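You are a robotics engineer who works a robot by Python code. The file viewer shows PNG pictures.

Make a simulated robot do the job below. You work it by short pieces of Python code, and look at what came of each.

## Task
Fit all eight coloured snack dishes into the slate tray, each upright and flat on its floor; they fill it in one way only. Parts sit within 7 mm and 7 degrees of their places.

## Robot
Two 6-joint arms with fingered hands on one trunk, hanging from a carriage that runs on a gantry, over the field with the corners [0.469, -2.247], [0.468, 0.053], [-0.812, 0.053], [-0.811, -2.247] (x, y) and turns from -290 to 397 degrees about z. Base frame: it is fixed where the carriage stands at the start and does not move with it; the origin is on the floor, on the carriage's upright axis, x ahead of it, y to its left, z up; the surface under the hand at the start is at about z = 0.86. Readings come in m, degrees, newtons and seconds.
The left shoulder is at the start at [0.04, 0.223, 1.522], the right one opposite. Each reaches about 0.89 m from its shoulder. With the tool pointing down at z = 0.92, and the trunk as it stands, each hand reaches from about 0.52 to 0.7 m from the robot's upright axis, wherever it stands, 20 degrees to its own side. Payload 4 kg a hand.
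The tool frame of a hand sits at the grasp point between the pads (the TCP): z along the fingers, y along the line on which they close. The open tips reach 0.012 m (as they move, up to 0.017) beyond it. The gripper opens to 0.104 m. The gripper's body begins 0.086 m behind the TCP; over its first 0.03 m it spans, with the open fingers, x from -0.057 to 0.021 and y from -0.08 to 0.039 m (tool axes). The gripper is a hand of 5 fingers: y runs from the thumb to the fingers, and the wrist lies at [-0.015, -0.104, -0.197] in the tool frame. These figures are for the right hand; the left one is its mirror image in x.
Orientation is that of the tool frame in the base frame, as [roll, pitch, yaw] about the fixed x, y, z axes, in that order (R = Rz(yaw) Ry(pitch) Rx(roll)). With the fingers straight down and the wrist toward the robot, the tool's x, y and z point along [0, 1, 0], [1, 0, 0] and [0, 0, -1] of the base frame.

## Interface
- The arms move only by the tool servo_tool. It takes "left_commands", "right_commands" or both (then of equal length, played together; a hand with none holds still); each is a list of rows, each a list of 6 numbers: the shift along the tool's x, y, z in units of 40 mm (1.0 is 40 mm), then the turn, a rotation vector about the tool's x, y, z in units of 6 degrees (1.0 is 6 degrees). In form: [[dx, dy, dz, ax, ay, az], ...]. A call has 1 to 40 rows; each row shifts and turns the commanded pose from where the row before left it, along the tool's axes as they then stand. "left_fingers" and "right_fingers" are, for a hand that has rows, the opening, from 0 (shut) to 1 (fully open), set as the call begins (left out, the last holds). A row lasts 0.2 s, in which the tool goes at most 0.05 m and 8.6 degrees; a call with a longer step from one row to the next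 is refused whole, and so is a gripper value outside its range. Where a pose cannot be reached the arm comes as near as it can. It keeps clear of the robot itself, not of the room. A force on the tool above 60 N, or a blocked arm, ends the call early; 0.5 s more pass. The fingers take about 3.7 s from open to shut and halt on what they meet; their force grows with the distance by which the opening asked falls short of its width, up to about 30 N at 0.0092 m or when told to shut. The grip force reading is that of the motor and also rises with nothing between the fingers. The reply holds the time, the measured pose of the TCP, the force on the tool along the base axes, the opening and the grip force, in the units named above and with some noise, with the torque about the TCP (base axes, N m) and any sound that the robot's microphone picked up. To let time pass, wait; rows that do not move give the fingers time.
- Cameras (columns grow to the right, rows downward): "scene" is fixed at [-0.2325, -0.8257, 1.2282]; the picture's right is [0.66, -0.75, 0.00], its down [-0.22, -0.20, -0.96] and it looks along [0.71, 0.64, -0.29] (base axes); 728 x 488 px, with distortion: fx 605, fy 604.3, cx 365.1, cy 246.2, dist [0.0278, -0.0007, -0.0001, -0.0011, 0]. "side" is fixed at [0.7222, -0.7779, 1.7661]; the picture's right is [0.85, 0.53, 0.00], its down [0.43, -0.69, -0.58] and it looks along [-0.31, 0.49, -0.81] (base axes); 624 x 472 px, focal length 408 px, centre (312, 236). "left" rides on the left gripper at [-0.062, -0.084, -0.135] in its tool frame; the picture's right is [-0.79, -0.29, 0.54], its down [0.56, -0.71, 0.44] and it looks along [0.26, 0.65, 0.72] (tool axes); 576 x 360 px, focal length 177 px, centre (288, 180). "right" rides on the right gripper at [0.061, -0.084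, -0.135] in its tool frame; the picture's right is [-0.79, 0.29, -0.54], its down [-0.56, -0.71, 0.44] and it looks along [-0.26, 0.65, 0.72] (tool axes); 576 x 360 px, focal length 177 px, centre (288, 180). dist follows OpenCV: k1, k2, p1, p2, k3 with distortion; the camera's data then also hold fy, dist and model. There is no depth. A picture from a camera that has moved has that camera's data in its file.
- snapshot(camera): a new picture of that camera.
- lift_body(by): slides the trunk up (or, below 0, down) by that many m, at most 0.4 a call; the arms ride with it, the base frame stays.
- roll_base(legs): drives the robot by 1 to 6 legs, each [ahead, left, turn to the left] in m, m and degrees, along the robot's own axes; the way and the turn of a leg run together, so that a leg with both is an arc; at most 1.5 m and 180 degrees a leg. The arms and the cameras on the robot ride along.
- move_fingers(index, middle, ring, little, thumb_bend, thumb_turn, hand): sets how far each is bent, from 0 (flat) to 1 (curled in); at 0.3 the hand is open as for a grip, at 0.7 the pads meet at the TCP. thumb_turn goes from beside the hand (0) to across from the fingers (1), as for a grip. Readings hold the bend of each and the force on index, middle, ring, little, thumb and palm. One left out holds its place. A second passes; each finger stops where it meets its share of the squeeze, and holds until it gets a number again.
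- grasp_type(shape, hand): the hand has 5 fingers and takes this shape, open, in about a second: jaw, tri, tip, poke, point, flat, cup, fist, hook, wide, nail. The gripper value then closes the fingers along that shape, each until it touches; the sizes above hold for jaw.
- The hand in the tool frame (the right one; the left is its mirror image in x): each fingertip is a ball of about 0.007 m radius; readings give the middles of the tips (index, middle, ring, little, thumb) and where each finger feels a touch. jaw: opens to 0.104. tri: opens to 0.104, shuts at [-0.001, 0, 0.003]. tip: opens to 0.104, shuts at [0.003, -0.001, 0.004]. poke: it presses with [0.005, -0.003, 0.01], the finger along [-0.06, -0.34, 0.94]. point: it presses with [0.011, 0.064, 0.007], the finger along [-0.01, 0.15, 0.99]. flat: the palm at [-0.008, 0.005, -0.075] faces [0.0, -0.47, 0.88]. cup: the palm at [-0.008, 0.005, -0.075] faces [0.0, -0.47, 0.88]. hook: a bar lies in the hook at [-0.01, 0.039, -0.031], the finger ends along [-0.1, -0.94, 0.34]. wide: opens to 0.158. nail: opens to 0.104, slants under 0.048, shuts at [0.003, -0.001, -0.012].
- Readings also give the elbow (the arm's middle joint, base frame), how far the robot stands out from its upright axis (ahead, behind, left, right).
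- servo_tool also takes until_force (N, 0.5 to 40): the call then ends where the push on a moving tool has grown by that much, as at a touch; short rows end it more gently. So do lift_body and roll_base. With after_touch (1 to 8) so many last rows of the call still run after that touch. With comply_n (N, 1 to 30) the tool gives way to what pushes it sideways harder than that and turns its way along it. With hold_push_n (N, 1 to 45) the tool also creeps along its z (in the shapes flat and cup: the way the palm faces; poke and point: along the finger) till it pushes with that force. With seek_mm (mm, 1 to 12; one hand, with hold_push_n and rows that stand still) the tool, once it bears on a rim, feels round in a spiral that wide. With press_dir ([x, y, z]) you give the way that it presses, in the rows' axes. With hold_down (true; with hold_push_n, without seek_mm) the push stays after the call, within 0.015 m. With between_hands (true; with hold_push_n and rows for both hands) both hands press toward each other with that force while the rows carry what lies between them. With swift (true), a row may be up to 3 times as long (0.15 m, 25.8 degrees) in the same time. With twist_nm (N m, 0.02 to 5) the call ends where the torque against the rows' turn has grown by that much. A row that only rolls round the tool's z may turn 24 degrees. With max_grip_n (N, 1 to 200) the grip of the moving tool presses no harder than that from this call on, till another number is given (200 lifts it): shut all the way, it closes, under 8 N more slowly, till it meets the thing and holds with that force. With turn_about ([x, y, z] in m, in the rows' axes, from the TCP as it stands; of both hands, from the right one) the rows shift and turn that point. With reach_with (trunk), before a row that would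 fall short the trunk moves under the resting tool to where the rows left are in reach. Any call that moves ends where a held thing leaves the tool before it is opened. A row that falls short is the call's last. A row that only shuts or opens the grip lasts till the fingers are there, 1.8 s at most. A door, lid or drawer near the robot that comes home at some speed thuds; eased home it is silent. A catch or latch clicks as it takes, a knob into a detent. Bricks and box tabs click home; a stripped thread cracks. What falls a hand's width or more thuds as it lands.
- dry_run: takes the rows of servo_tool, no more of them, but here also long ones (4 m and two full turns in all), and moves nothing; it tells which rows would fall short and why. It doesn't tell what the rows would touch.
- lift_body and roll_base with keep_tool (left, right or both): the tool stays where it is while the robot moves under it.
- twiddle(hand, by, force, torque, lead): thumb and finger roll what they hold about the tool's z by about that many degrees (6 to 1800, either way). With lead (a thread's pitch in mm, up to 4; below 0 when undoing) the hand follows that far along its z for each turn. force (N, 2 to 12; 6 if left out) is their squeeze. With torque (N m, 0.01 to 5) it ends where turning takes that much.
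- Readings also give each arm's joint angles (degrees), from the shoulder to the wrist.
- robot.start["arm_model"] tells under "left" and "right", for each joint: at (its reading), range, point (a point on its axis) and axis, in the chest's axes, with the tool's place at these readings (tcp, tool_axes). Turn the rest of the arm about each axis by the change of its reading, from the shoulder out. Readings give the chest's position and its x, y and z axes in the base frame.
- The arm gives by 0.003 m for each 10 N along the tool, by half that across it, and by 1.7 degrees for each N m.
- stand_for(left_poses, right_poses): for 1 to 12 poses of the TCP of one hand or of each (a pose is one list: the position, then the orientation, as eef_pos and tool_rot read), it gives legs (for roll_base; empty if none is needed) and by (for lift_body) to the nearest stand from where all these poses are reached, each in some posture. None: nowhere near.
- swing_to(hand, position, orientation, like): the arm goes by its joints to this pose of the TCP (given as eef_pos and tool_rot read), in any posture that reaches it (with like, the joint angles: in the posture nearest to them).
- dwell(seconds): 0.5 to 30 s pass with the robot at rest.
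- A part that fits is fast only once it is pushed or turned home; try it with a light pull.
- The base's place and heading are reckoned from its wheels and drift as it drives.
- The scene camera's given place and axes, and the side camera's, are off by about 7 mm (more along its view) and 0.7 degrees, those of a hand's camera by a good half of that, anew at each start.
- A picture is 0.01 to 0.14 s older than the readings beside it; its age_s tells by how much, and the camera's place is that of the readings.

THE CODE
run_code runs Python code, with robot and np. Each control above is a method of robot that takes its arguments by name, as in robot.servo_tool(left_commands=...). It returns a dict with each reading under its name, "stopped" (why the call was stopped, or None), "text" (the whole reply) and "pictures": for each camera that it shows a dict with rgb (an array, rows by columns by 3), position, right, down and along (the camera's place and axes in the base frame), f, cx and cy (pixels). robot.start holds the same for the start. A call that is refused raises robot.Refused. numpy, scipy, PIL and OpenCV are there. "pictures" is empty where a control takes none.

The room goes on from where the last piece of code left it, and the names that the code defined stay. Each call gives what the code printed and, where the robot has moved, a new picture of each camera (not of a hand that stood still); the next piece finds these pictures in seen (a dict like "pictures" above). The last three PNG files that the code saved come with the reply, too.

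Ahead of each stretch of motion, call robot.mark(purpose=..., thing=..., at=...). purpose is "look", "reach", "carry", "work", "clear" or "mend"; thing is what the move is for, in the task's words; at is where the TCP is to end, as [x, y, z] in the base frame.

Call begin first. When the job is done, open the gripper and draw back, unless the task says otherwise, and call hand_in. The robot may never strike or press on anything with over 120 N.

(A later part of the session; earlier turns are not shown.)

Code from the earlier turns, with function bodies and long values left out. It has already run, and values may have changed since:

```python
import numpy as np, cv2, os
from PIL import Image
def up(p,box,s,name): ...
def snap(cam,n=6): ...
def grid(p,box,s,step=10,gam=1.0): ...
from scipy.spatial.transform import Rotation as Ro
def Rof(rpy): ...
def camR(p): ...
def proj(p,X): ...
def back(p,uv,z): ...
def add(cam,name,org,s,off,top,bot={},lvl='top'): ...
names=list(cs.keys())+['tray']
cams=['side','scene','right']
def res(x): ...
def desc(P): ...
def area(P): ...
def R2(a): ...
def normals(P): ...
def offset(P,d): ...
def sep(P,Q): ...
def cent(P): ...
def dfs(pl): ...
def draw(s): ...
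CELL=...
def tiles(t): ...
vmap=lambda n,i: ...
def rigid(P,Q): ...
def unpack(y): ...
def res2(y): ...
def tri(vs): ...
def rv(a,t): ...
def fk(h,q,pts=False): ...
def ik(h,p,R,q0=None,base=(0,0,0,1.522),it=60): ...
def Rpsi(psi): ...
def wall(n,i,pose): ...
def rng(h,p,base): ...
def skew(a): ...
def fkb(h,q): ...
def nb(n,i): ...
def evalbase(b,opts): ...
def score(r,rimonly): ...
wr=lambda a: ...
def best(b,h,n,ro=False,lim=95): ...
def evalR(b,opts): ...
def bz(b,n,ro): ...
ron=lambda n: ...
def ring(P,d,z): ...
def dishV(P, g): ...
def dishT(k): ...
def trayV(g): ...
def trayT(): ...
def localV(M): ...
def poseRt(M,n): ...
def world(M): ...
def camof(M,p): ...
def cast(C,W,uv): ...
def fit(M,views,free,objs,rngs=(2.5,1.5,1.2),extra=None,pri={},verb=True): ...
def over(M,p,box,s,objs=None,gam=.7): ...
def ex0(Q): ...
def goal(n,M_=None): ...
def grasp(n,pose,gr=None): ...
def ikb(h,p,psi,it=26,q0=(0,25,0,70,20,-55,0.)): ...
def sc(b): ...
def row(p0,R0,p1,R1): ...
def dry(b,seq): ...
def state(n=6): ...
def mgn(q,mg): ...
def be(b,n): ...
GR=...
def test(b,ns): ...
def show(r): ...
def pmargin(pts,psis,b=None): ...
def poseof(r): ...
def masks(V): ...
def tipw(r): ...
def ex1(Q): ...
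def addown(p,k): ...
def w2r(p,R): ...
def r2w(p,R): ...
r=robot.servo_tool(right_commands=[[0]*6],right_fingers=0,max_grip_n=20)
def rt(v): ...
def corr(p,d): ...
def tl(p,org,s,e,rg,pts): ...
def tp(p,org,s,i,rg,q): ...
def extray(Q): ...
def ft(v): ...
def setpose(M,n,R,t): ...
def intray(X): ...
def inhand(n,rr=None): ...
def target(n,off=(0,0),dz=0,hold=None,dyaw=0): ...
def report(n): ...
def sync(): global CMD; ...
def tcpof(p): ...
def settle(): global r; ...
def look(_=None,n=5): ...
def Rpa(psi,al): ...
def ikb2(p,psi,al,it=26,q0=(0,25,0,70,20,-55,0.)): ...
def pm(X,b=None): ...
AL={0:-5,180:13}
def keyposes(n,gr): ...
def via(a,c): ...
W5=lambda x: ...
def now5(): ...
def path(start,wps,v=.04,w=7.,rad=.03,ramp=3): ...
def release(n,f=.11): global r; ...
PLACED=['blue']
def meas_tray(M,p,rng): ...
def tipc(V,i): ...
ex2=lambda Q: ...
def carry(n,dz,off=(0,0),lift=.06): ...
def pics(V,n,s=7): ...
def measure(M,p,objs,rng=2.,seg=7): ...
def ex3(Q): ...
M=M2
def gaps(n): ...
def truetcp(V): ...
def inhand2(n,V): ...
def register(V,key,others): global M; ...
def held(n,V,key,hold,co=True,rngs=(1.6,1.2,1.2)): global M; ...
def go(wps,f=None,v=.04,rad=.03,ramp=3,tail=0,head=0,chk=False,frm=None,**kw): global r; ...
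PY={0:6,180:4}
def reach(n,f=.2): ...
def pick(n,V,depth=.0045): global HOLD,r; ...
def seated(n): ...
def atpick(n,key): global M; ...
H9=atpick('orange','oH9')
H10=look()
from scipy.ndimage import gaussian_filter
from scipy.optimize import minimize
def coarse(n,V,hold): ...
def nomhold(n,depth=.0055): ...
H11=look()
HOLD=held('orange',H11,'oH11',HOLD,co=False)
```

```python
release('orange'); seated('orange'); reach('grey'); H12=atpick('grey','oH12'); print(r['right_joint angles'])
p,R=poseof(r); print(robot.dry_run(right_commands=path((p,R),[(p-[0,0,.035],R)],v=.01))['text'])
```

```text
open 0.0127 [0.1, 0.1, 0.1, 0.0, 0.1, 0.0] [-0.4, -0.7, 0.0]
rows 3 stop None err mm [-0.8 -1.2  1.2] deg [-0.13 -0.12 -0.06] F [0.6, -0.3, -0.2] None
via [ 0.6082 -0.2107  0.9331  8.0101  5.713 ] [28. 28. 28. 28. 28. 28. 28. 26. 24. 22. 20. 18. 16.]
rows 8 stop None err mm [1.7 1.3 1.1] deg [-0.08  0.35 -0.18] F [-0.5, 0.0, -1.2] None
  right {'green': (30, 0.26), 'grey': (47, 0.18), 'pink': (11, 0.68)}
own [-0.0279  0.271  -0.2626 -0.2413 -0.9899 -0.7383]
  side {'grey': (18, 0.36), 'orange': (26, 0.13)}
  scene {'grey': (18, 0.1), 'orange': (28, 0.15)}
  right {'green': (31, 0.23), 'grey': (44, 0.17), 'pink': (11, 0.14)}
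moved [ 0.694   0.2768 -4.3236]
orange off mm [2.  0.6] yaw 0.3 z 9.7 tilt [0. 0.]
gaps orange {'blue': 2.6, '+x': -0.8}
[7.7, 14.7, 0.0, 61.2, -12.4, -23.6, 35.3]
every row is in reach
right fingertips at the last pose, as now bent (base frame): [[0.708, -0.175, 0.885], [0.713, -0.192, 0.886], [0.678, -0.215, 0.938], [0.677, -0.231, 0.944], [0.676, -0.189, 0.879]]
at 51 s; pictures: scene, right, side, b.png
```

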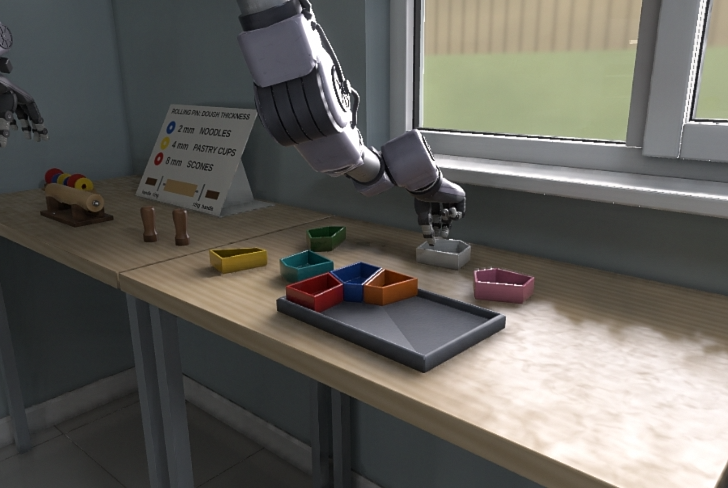

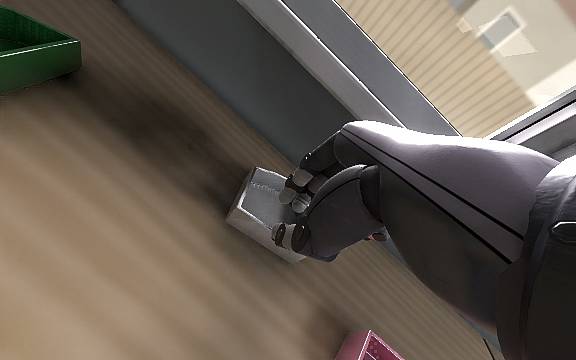

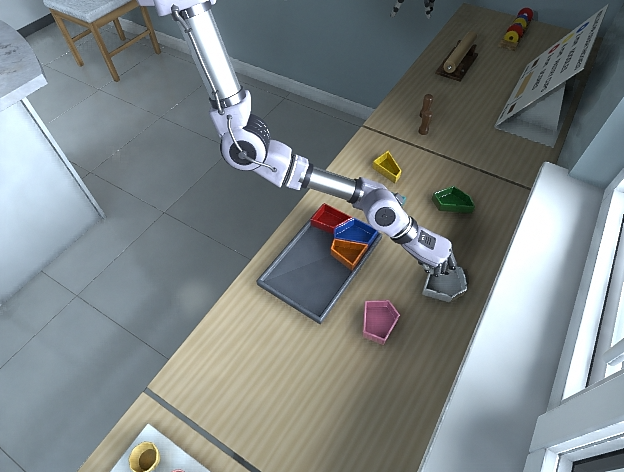

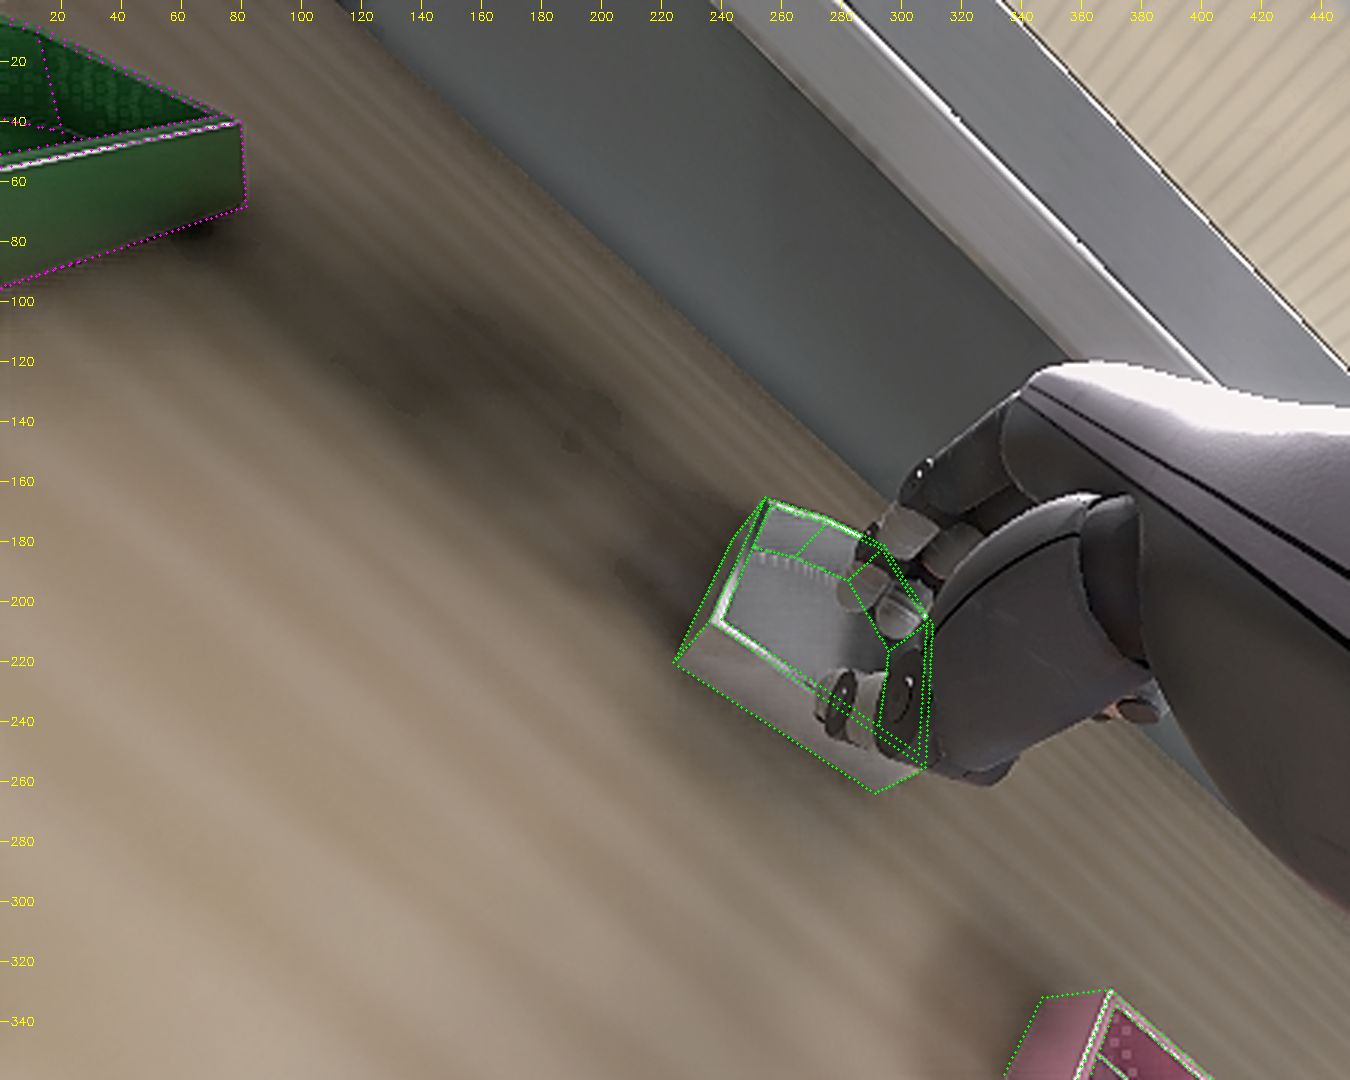

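```python
pick('grey',H12,depth=.0045); carry('grey',.023,off=(-.003,-.011),lift=.072)
H13=look(); HOLD=held('grey',H13,'oH13',HOLD); pics(H13,'grey')
```

```text
rows 4 stop None err mm [ 0.1  1.  -0.8] deg [ 0.01 -0.36  0.19] F [0.0, 0.2, -0.1] None
grip 30.0 [13.8, 10.7, 0.2, 0.1, 24.2, 0.1] [[0.006, 0.0032, 0.0032], [-0.0105, 0.0021, 0.0025], None, None, [-0.0003, -0.0019, 0.0038]] [0.34, -0.09, 0.4] err [ 0.0197  0.6866 -0.8435]
via [ 0.5231 -0.2183  0.9588  6.368  13.339 ] [20. 21. 22. 22. 22. 22. 22. 22. 21. 20. 18. 17. 16.]
rows 16 stop None err mm [-1.7 -0.2 -0.1] deg [0.33 0.09 0.03] F [0.2, 0.7, -2.6] None
  right {'yellow': (12, 0.08), 'teal': (57, 0.16), 'green': (19, 0.1), 'red': (63, 0.22), 'orange': (14, 0.31), 'blue': (34, 0.19), 'tray': (43, 0.12)}
own [-1.0817  0.189  -0.4714  1.4603  1.8129 -0.6466]
coarse [ 3.6 -1.6 -1.2  0.6  0.6 -1.1]
coarse [ 3.7 -1.6 -1.2  0.6  0.6 -1.1]
  side {'grey': (22, 0.21)}
  scene {'grey': (26, 0.14)}
  right {'yellow': (12, 0.1), 'teal': (57, 0.13), 'green': (19, 0.11), 'grey': (29, 0.16), 'red': (62, 0.21), 'orange': (15, 0.3), 'blue': (35, 0.19), 'tray': (43, 0.12)}
grey off mm [-6.2 -8.8] yaw 1.1 z 29.9 tilt [-1.1  4.6]
gaps grey {'red': 9.5, '-x': -5.3}
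up in tool deg [ 1.1412 17.966 ] change deg [ 4.6402 -0.8717 -1.3126] mm [ 1.6347 -1.4142  2.2099]
at 57 s; pictures: scene, right, side, b.png
```

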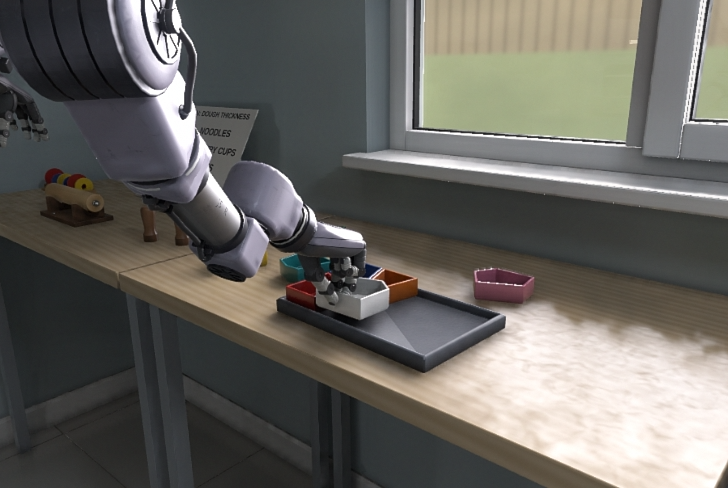

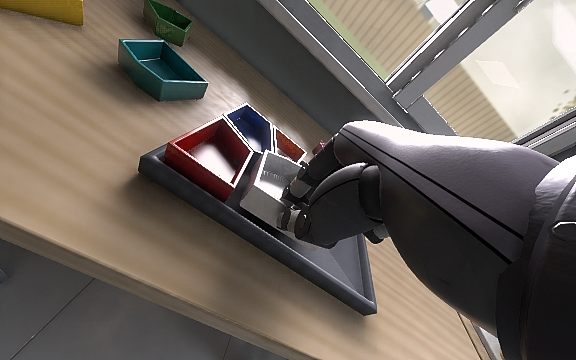

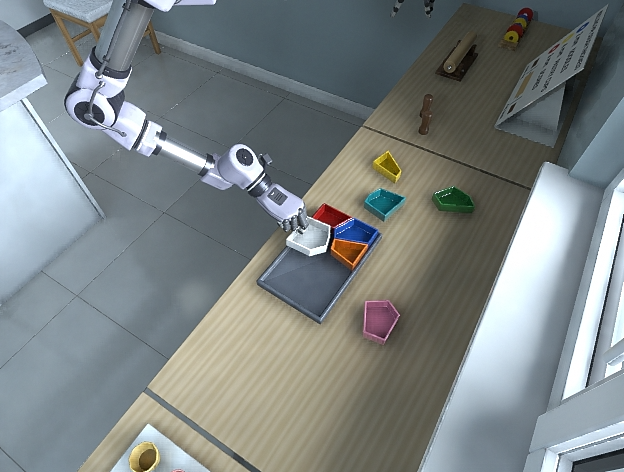

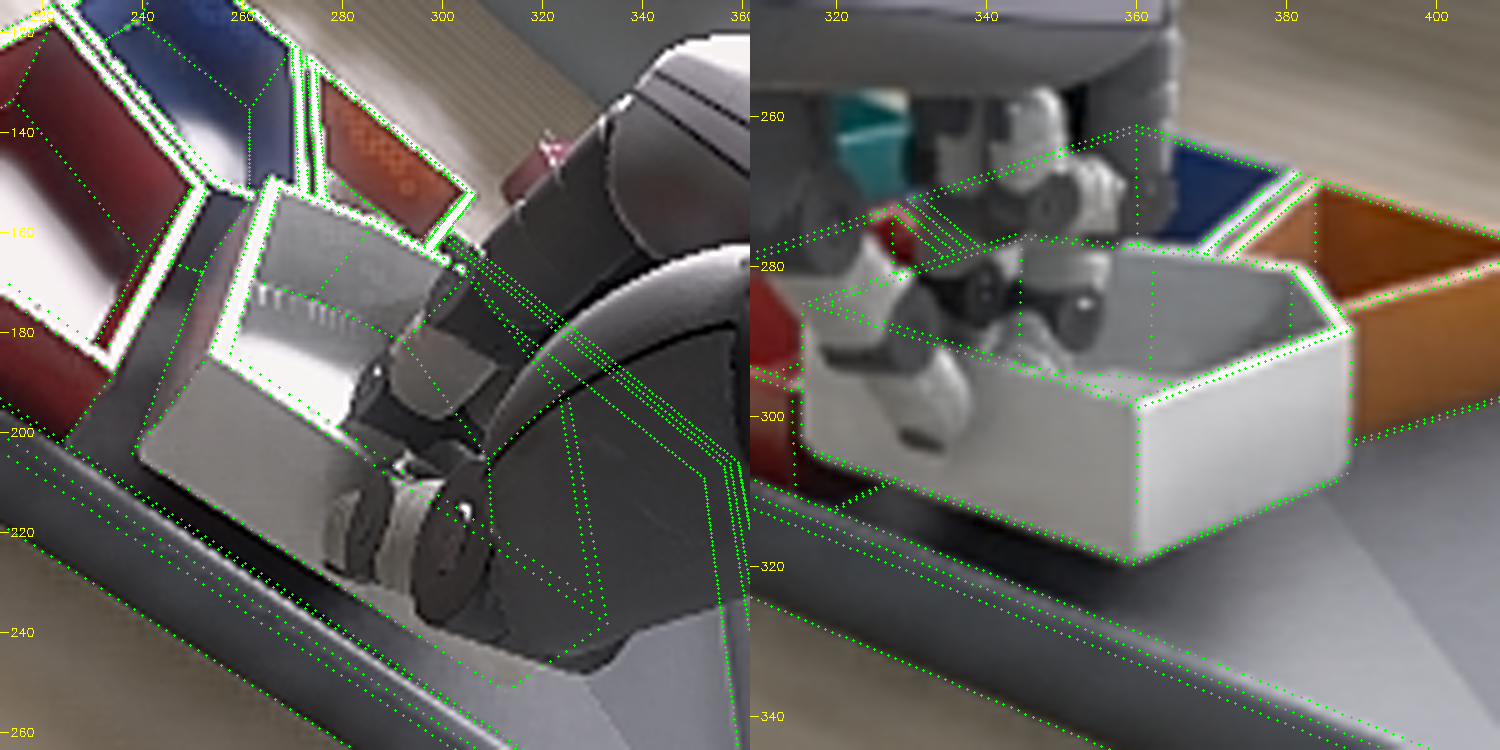

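```python
T_=target('grey',(0,0),0,HOLD); print('tips',intray(T_[0]+np.array(r['right_fingertips'])@T_[1].T).round(1))
go([target('grey',(.0018,-.005),.016,HOLD),target('grey',(.0012,-.003),.006,HOLD),target('grey',(0,.0006),.002,HOLD),target('grey',(0,.0006),-.0005,HOLD)],v=.006,rad=.003,ramp=1,tail=2,frm=H13,until_force=5,chk=True)
H14=look(); HOLD=held('grey',H14,'oH14',HOLD,co=False); pics(H14,'grey'); print(r['right_finger forces'],r['right_touch'])
```

```text
tips [[ -76.2   34.1   31.4]
 [ -76.2   18.3   32.9]
 [-106.1   -1.    94.5]
 [-109.4  -18.    99.9]
 [ -87.9   27.9   30.6]]
rows 8 stop None err mm [ 0.9 -1.5  0.5] deg [-0.12  0.2   0.11] F [0.0, 0.3, 1.0] [-1.01, 0.77, 1.74]
  right {'yellow': (8, 0.11), 'teal': (60, 0.21), 'green': (17, 0.15), 'red': (61, 0.22), 'orange': (13, 0.41), 'blue': (34, 0.08), 'tray': (34, 0.13)}
own [-1.0932  0.1686 -0.6496  0.8731  3.5114 -0.4408]
  side {'grey': (24, 0.22)}
  scene {'grey': (18, 0.07)}
  right {'yellow': (8, 0.1), 'teal': (59, 0.22), 'green': (15, 0.11), 'grey': (22, 0.08), 'red': (59, 0.2), 'orange': (13, 0.41), 'blue': (35, 0.12), 'tray': (34, 0.13)}
grey off mm [ 0.3 -0.5] yaw -1.0 z 9.8 tilt [ 0.2 -0. ]
gaps grey {'blue': 3.7, 'red': 1.6, 'orange': 3.7, '-x': 0.8}
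up in tool deg [ 0.7274 17.8734] change deg [-0.1109  0.0899  1.0669] mm [-0.0751  0.0451 -0.1365]
[17.3, 12.6, 0.1, 0.1, 31.3, 0.1] [[0.0067, 0.0028, 0.0033], [-0.0099, 0.0018, 0.0022], None, None, [0.0005, -0.002, 0.0046]]
at 59 s; pictures: scene, right, side, b.png
```

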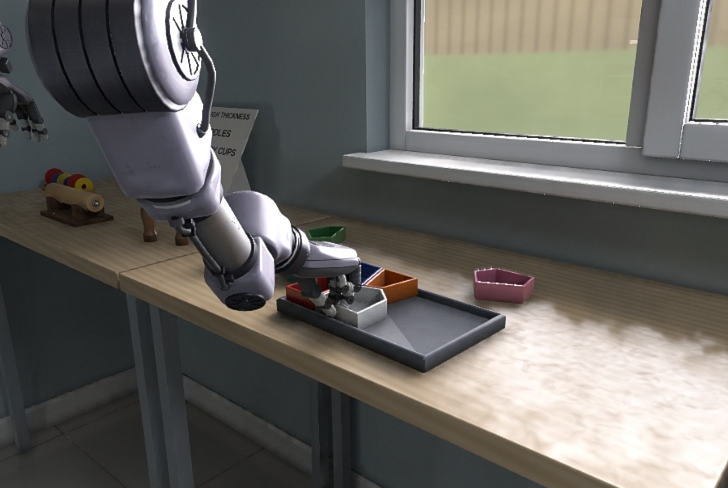

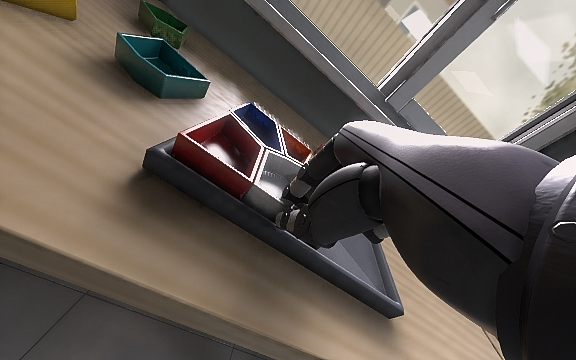

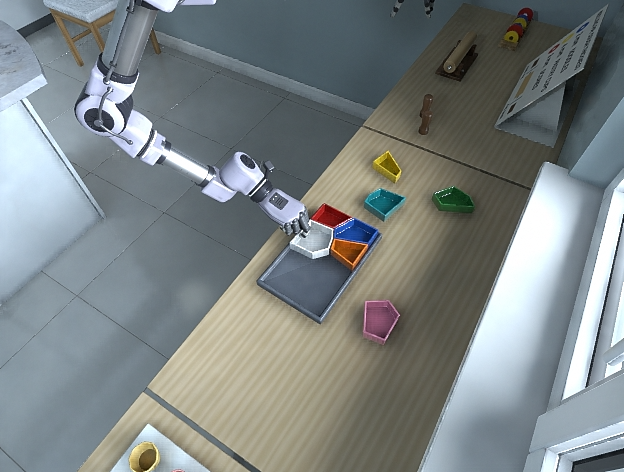

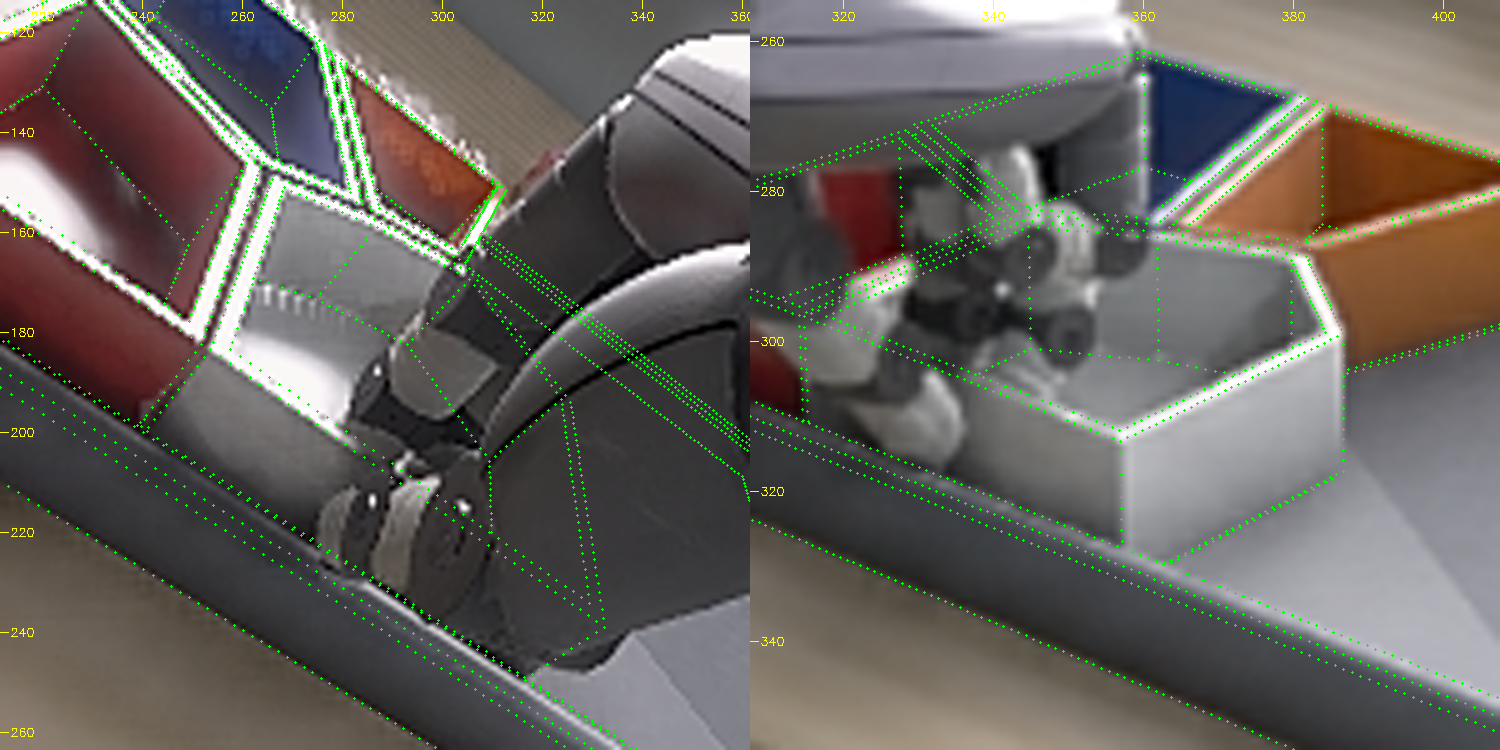

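```python
release('grey',.09); seated('grey'); PY[0]=7; AL[0]=-4; reach('pink'); H15=atpick('pink','oH15'); print(r['right_joint angles'])
```

```text
open 0.0107 [0.0, 0.1, 0.1, 0.0, 4.6, 0.1] [1.1, -0.6, 5.1]
rows 3 stop None err mm [-0.7 -0.5 -1.7] deg [-0.   -0.05 -0.07] F [0.0, 0.0, 0.0] None
via [  0.5016  -0.3228   0.9321 -37.5177   6.9075] [16. 16. 18. 19. 21. 24. 26. 29. 31. 33. 35. 37. 38.]
rows 15 stop None err mm [-2.1 -1.8 -0.5] deg [0.42 0.04 0.04] F [-0.3, 0.5, 0.2] None
  right {'pink': (90, 0.44), 'tray': (27, 0.1)}
own [-0.349  -1.0514 -1.6466 -3.1062  0.9015  0.8449]
  side {'grey': (15, 0.21), 'pink': (3, 0.27)}
  scene {'grey': (38, 0.1), 'pink': (31, 0.21)}
  right {'pink': (85, 0.34), 'tray': (27, 0.07)}
moved [-0.4998  0.0292 -3.6193]
grey off mm [ 1.5 -1.1] yaw -1.5 z 9.7 tilt [0. 0.]
gaps grey {'blue': 2.8, 'red': 2.1, 'orange': 2.7, '-x': 1.5}
[10.7, 26.4, 0.0, 55.2, -6.3, -74.3, 103.6]
at 65 s; pictures: scene, right, side, b.png
```

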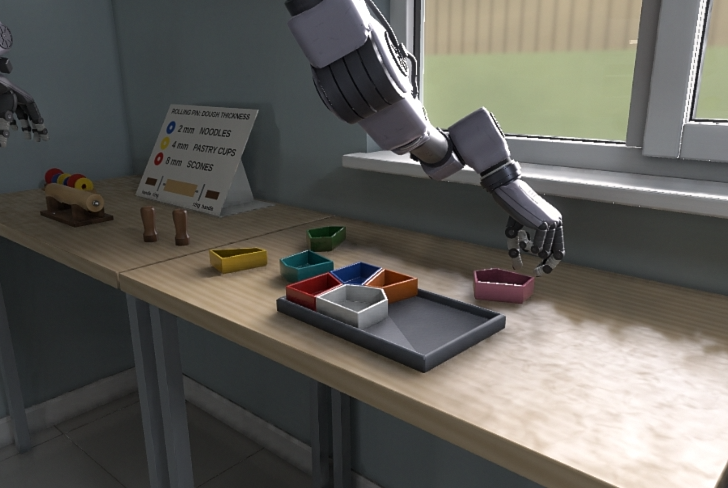

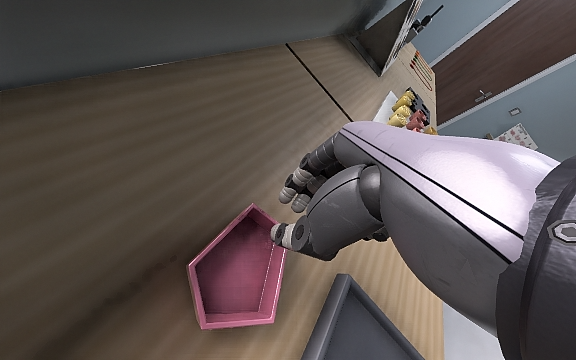

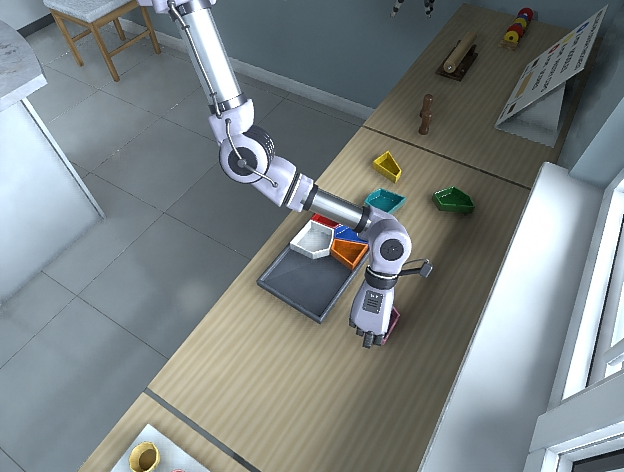

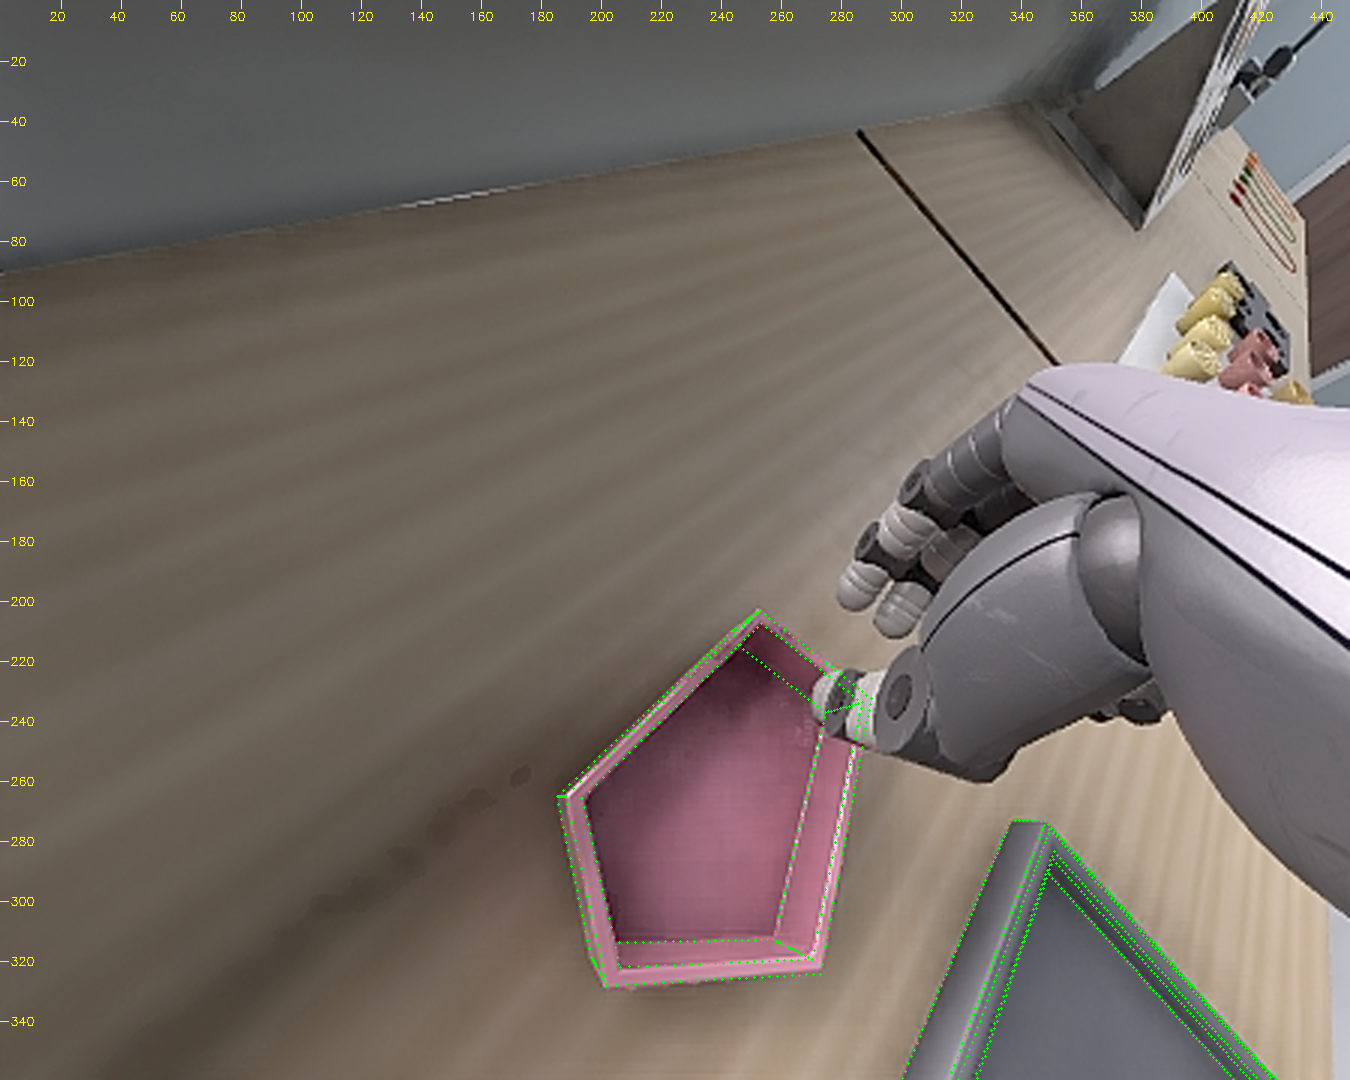

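```python
pick('pink',H15); carry('pink',.022,off=(-.002,-.012),lift=.055)
H16=look(); HOLD=held('pink',H16,'oH16',HOLD); pics(H16,'pink')
def refit(V,key,n=None):
    global M
    for c_ in('scene','side'): V[c_]['skip']=[]
    t0_=M['tray'].copy(); f_={m:[0,1,2] for m in PLACED+['tray']}; f_[key]=None
    if n: f_[n]=None
    M=fit(M,[V[c_] for c_ in cams],f_,names,rngs=(1.6,1.2),pri={m:(M[m].copy(),np.array([.001,.001,.015,1,1,1])*(.3 if m=='tray' else 1)) for m in PLACED+['tray']},verb=False)
    print('tray moved',(M['tray']-t0_)[:3]*1000)
    for m in PLACED+([n] if n else []): report(m); gaps(m)
refit(H16,'oH16','pink'); HOLD=inhand2('pink',H16)
Image.fromarray(over(M,H16['right'],(0,60,400,360),4)).save('a.png')
```

```text
rows 4 stop None err mm [ 0.2 -1.9 -0.7] deg [-0.45  0.04 -0.18] F [0.2, 0.1, -0.7] None
grip 29.9 [15.7, 14.9, 0.1, 0.1, 30.6, 0.0] [[0.007, 0.0028, 0.005], [-0.0094, 0.0009, 0.0041], None, None, [-0.001, -0.0023, 0.0023]] [0.26, 0.02, 0.16] err [-0.7288 -0.791   0.3842]
via [  0.5821  -0.3564   0.943  -35.9249  -3.554 ] [37. 38. 40. 41. 41. 41. 41. 41. 41. 41. 41. 40. 37.]
rows 17 stop None err mm [ 0.2  2.1 -3. ] deg [ 0.24 -0.1   0.4 ] F [1.4, -0.4, -0.9] None
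  right {'teal': (19, 0.26), 'grey': (89, 0.47), 'red': (9, 0.62), 'orange': (77, 0.33), 'blue': (105, 0.23), 'tray': (10, 0.04)}
own [-0.0564  0.4247 -1.0152  1.7067  4.7395  0.7986]
coarse [ 2.   1.3 -0.8  0.7  1.3 -0.4]
coarse [ 1.8  1.6 -0.7  0.6  1.3 -0.6]
  side {'pink': (11, 0.47)}
  scene {'pink': (28, 0.21)}
  right {'teal': (20, 0.36), 'grey': (87, 0.45), 'pink': (93, 0.22), 'red': (9, 0.52), 'orange': (77, 0.39), 'blue': (106, 0.23), 'tray': (10, 0.12)}
pink off mm [-1.4 -9.8] yaw -0.0 z 31.8 tilt [0.  0.7]
gaps pink {'grey': 4.5, '+x': 2.7}
up in tool deg [-0.1618 -2.4885] change deg [ 1.0665 -0.0281  0.3248] mm [ 0.605   0.6529 -2.4405]
tray moved [ 0.0108  0.1944 -0.5694]
blue off mm [1.4 1. ] yaw -0.0 z 9.9 tilt [0. 0.]
gaps blue {'red': 2.3, 'orange': 2.9, 'grey': 2.2, '+x': -0.1, '+y': 0.5}
red off mm [ 0.5 -0.4] yaw 0.2 z 9.7 tilt [0. 0.]
gaps red {'blue': 2.3, 'grey': 2.1, '+y': 1.7, '-x': 1.7}
orange off mm [2.3 0.4] yaw -0.0 z 9.7 tilt [0. 0.]
gaps orange {'blue': 2.9, 'grey': 2.8, '+x': -1.0}
grey off mm [ 1.8 -1.1] yaw -1.1 z 9.7 tilt [0. 0.]
gaps grey {'blue': 2.2, 'red': 2.1, 'orange': 2.8, '-x': 2.1}
pink off mm [-1.4 -9.9] yaw -0.0 z 31.6 tilt [0.2 0.8]
gaps pink {'grey': 4.3, '+x': 2.7}
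at 72 s; pictures: scene, right, side, b.png, a.png
```

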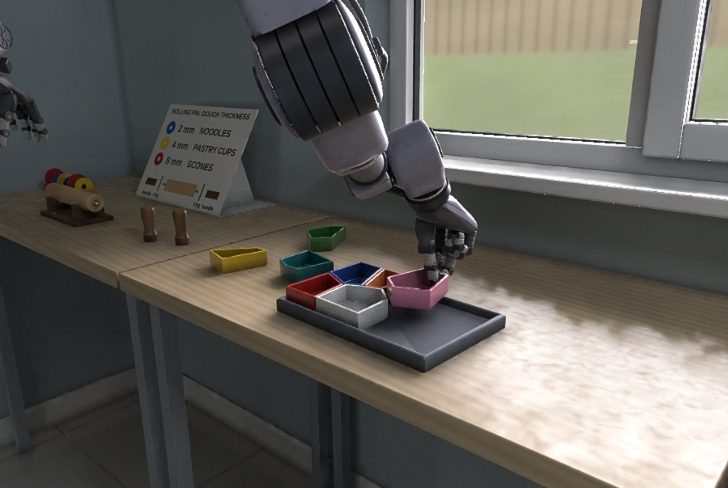

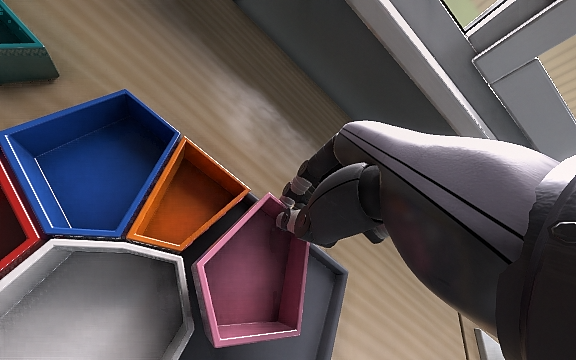

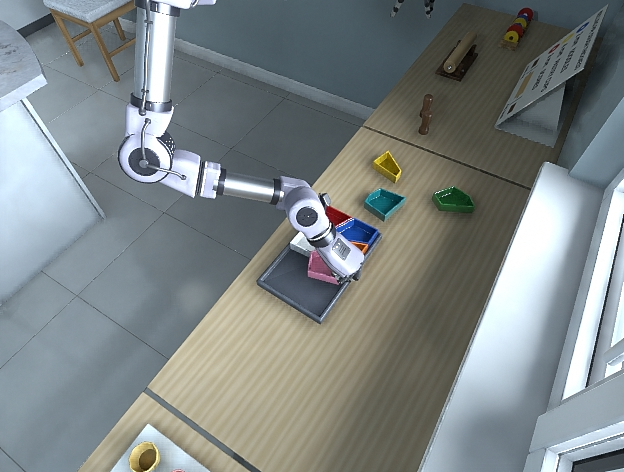

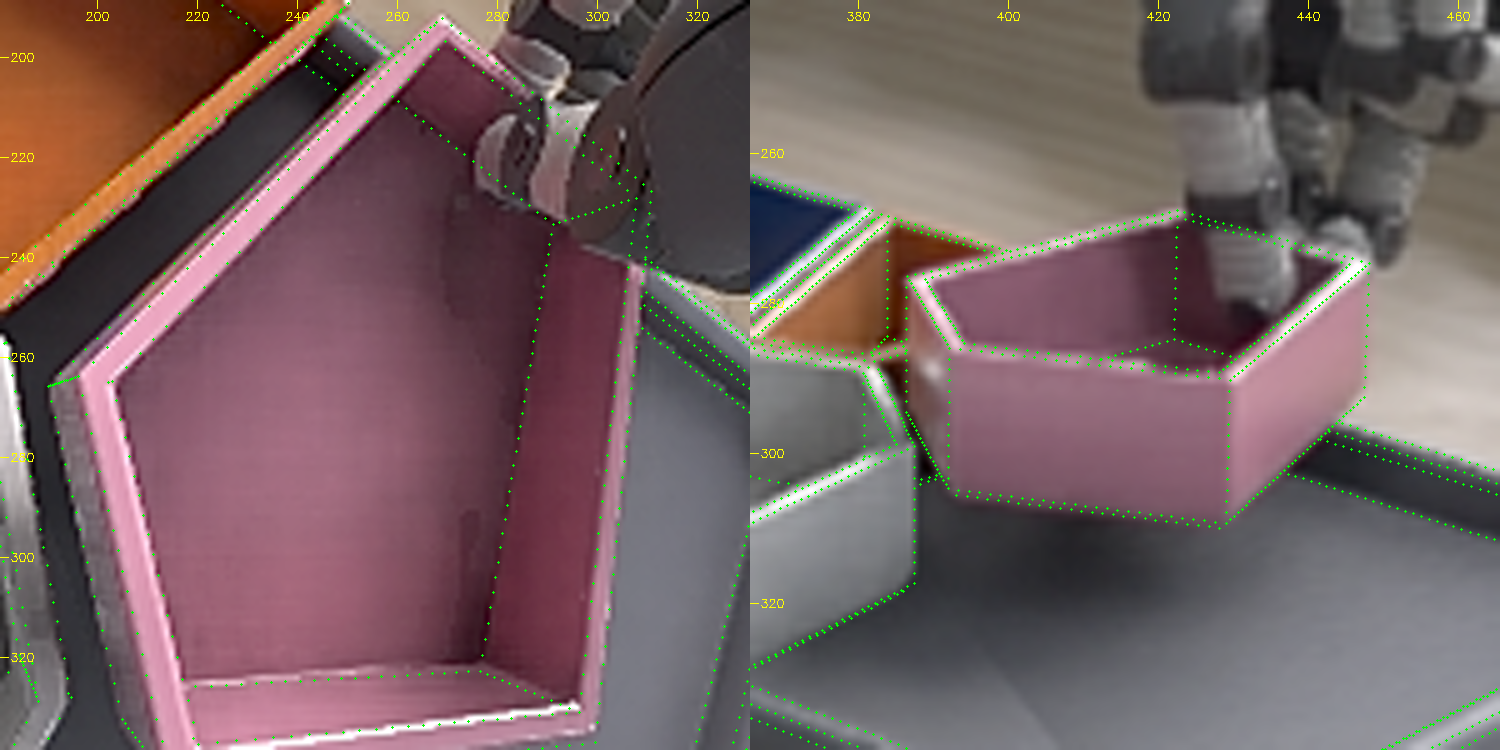

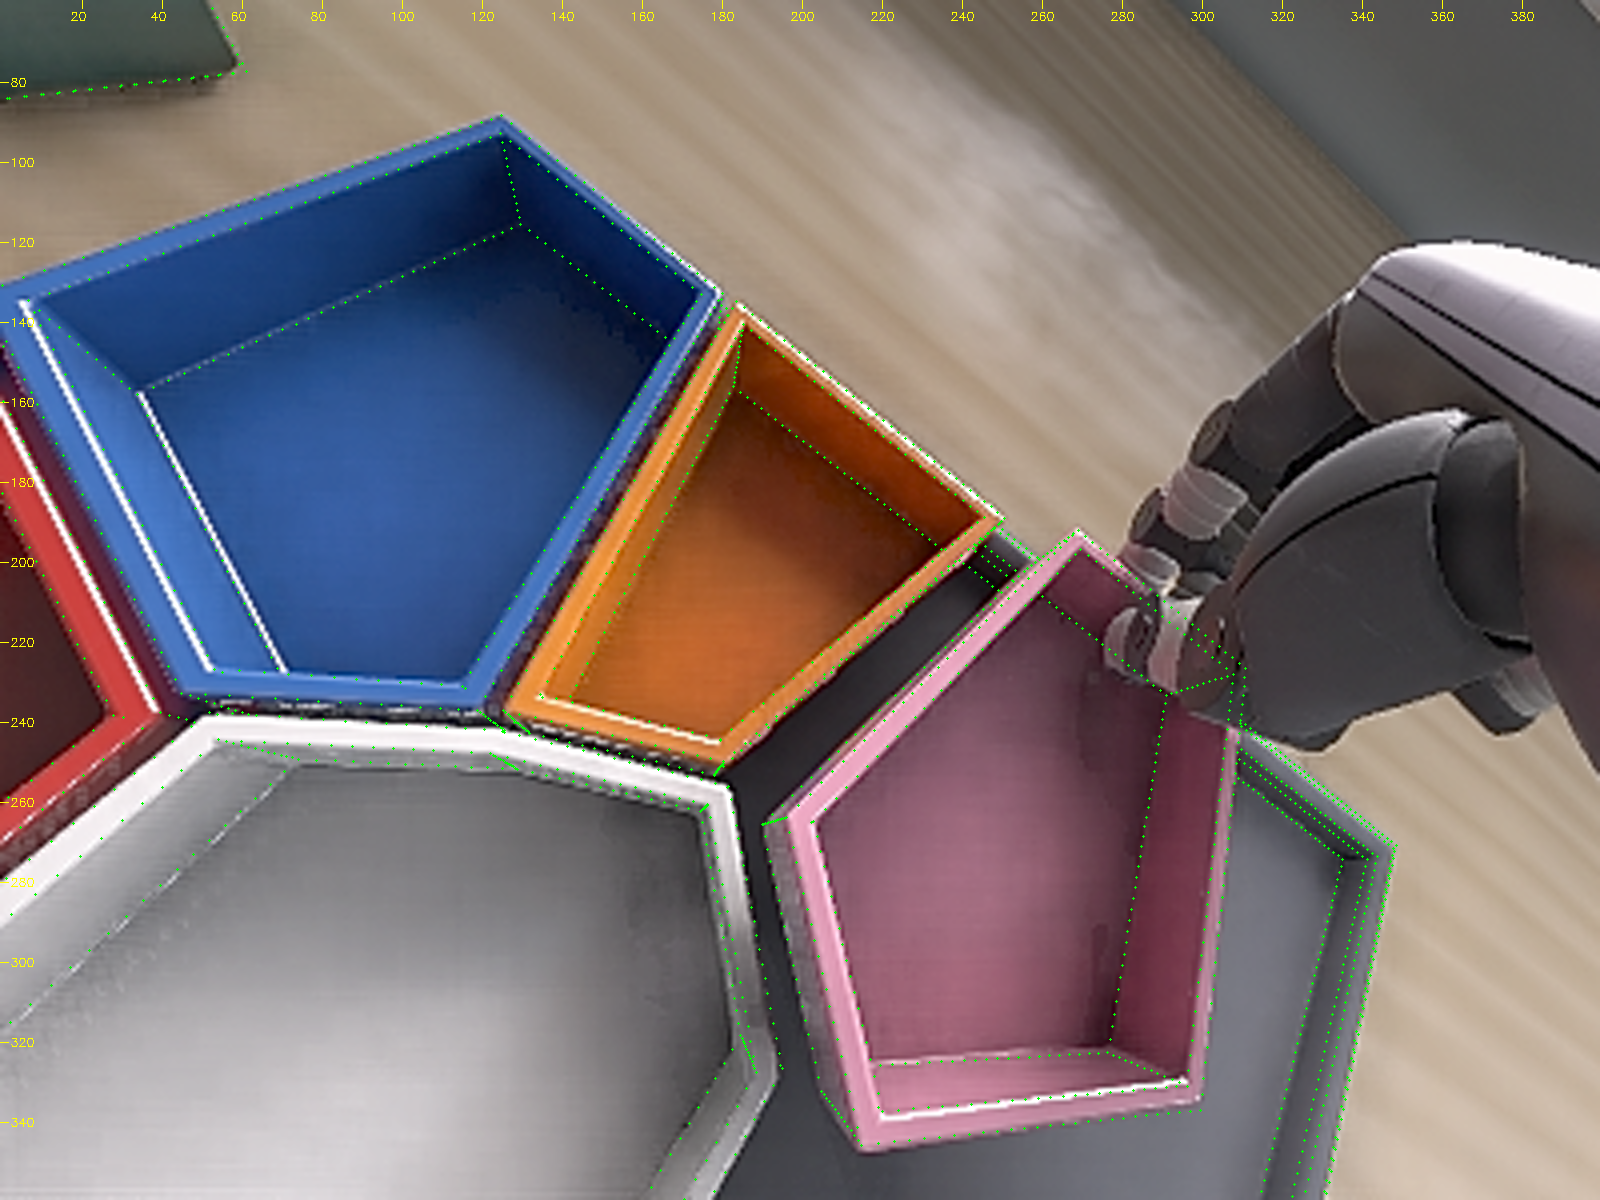

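```python
T_=target('pink',(0,0),0,HOLD); print('tips',intray(T_[0]+np.array(r['right_fingertips'])@T_[1].T).round(1)[[0,1,4]])
go([target('pink',(-.0005,-.006),.007,HOLD),target('pink',(.0013,.0008),.002,HOLD),target('pink',(.0013,.0008),-.0005,HOLD)],v=.006,rad=.003,ramp=1,tail=2,frm=H16,until_force=5,chk=True)
H17=look(); HOLD=held('pink',H17,'oH17',HOLD,co=False); refit(H17,'oH17','pink'); print(r['right_finger forces'],r['right_touch'])
Image.fromarray(over(M,H17['right'],(0,60,400,360),4)).save('a.png')
```

```text
tips [[ 88.2 -13.   30.4]
 [ 87.7 -29.3  31.3]
 [ 76.3 -20.8  31.7]]
rows 8 stop None err mm [ 2.  -1.9  0.7] deg [-0.08  0.39  0.11] F [-1.0, -0.7, 0.4] [-1.05, -0.27, 0.89]
  right {'teal': (12, 0.82), 'grey': (90, 0.26), 'red': (1, 0.67), 'orange': (90, 0.31), 'blue': (106, 0.25), 'tray': (8, 0.05)}
own [-0.4167  0.1457 -0.7692 -2.0543 -0.1406  0.9499]
  side {'pink': (11, 0.2)}
  scene {'pink': (21, 0.29)}
  right {'teal': (9, 0.54), 'grey': (92, 0.28), 'pink': (103, 0.2), 'red': (1, 0.66), 'orange': (68, 0.32), 'blue': (107, 0.27), 'tray': (8, 0.08)}
pink off mm [2.2 0.8] yaw 0.5 z 11.9 tilt [ 1.9 -0.4]
gaps pink {'orange': 1.4, 'grey': 0.6, '+x': -1.1}
up in tool deg [-2.1506 -3.5999] change deg [-1.0508  1.8214 -0.5721] mm [ 1.603   0.2653 -1.5766]
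tray moved [ 0.0152 -0.0354 -0.6157]
blue off mm [1.6 0.9] yaw 0.0 z 9.9 tilt [0. 0.]
gaps blue {'red': 2.6, 'orange': 2.9, 'grey': 2.2, '+x': -0.3, '+y': 0.6}
red off mm [0.6 0.3] yaw 0.3 z 9.7 tilt [0. 0.]
gaps red {'blue': 2.6, 'grey': 2.5, '+y': 0.9, '-x': 1.8}
orange off mm [2.3 0.1] yaw -0.1 z 9.7 tilt [0. 0.]
gaps orange {'blue': 2.9, 'grey': 2.8, '+x': -1.1}
grey off mm [ 1.8 -1.1] yaw -1.5 z 9.7 tilt [0. 0.]
gaps grey {'blue': 2.2, 'red': 2.5, 'orange': 2.8, '-x': 1.8}
pink off mm [2.1 0.8] yaw 0.6 z 12.1 tilt [ 2.2 -0.5]
gaps pink {'orange': 1.0, 'grey': 0.5, '+x': -1.0}
[15.8, 14.1, 0.0, 0.0, 30.7, 0.0] [[0.0059, 0.003, 0.0037], [-0.01, 0.0014, 0.0038], None, None, [-0.0015, -0.001, 0.0024]]
at 73 s; pictures: scene, right, side, a.png
```

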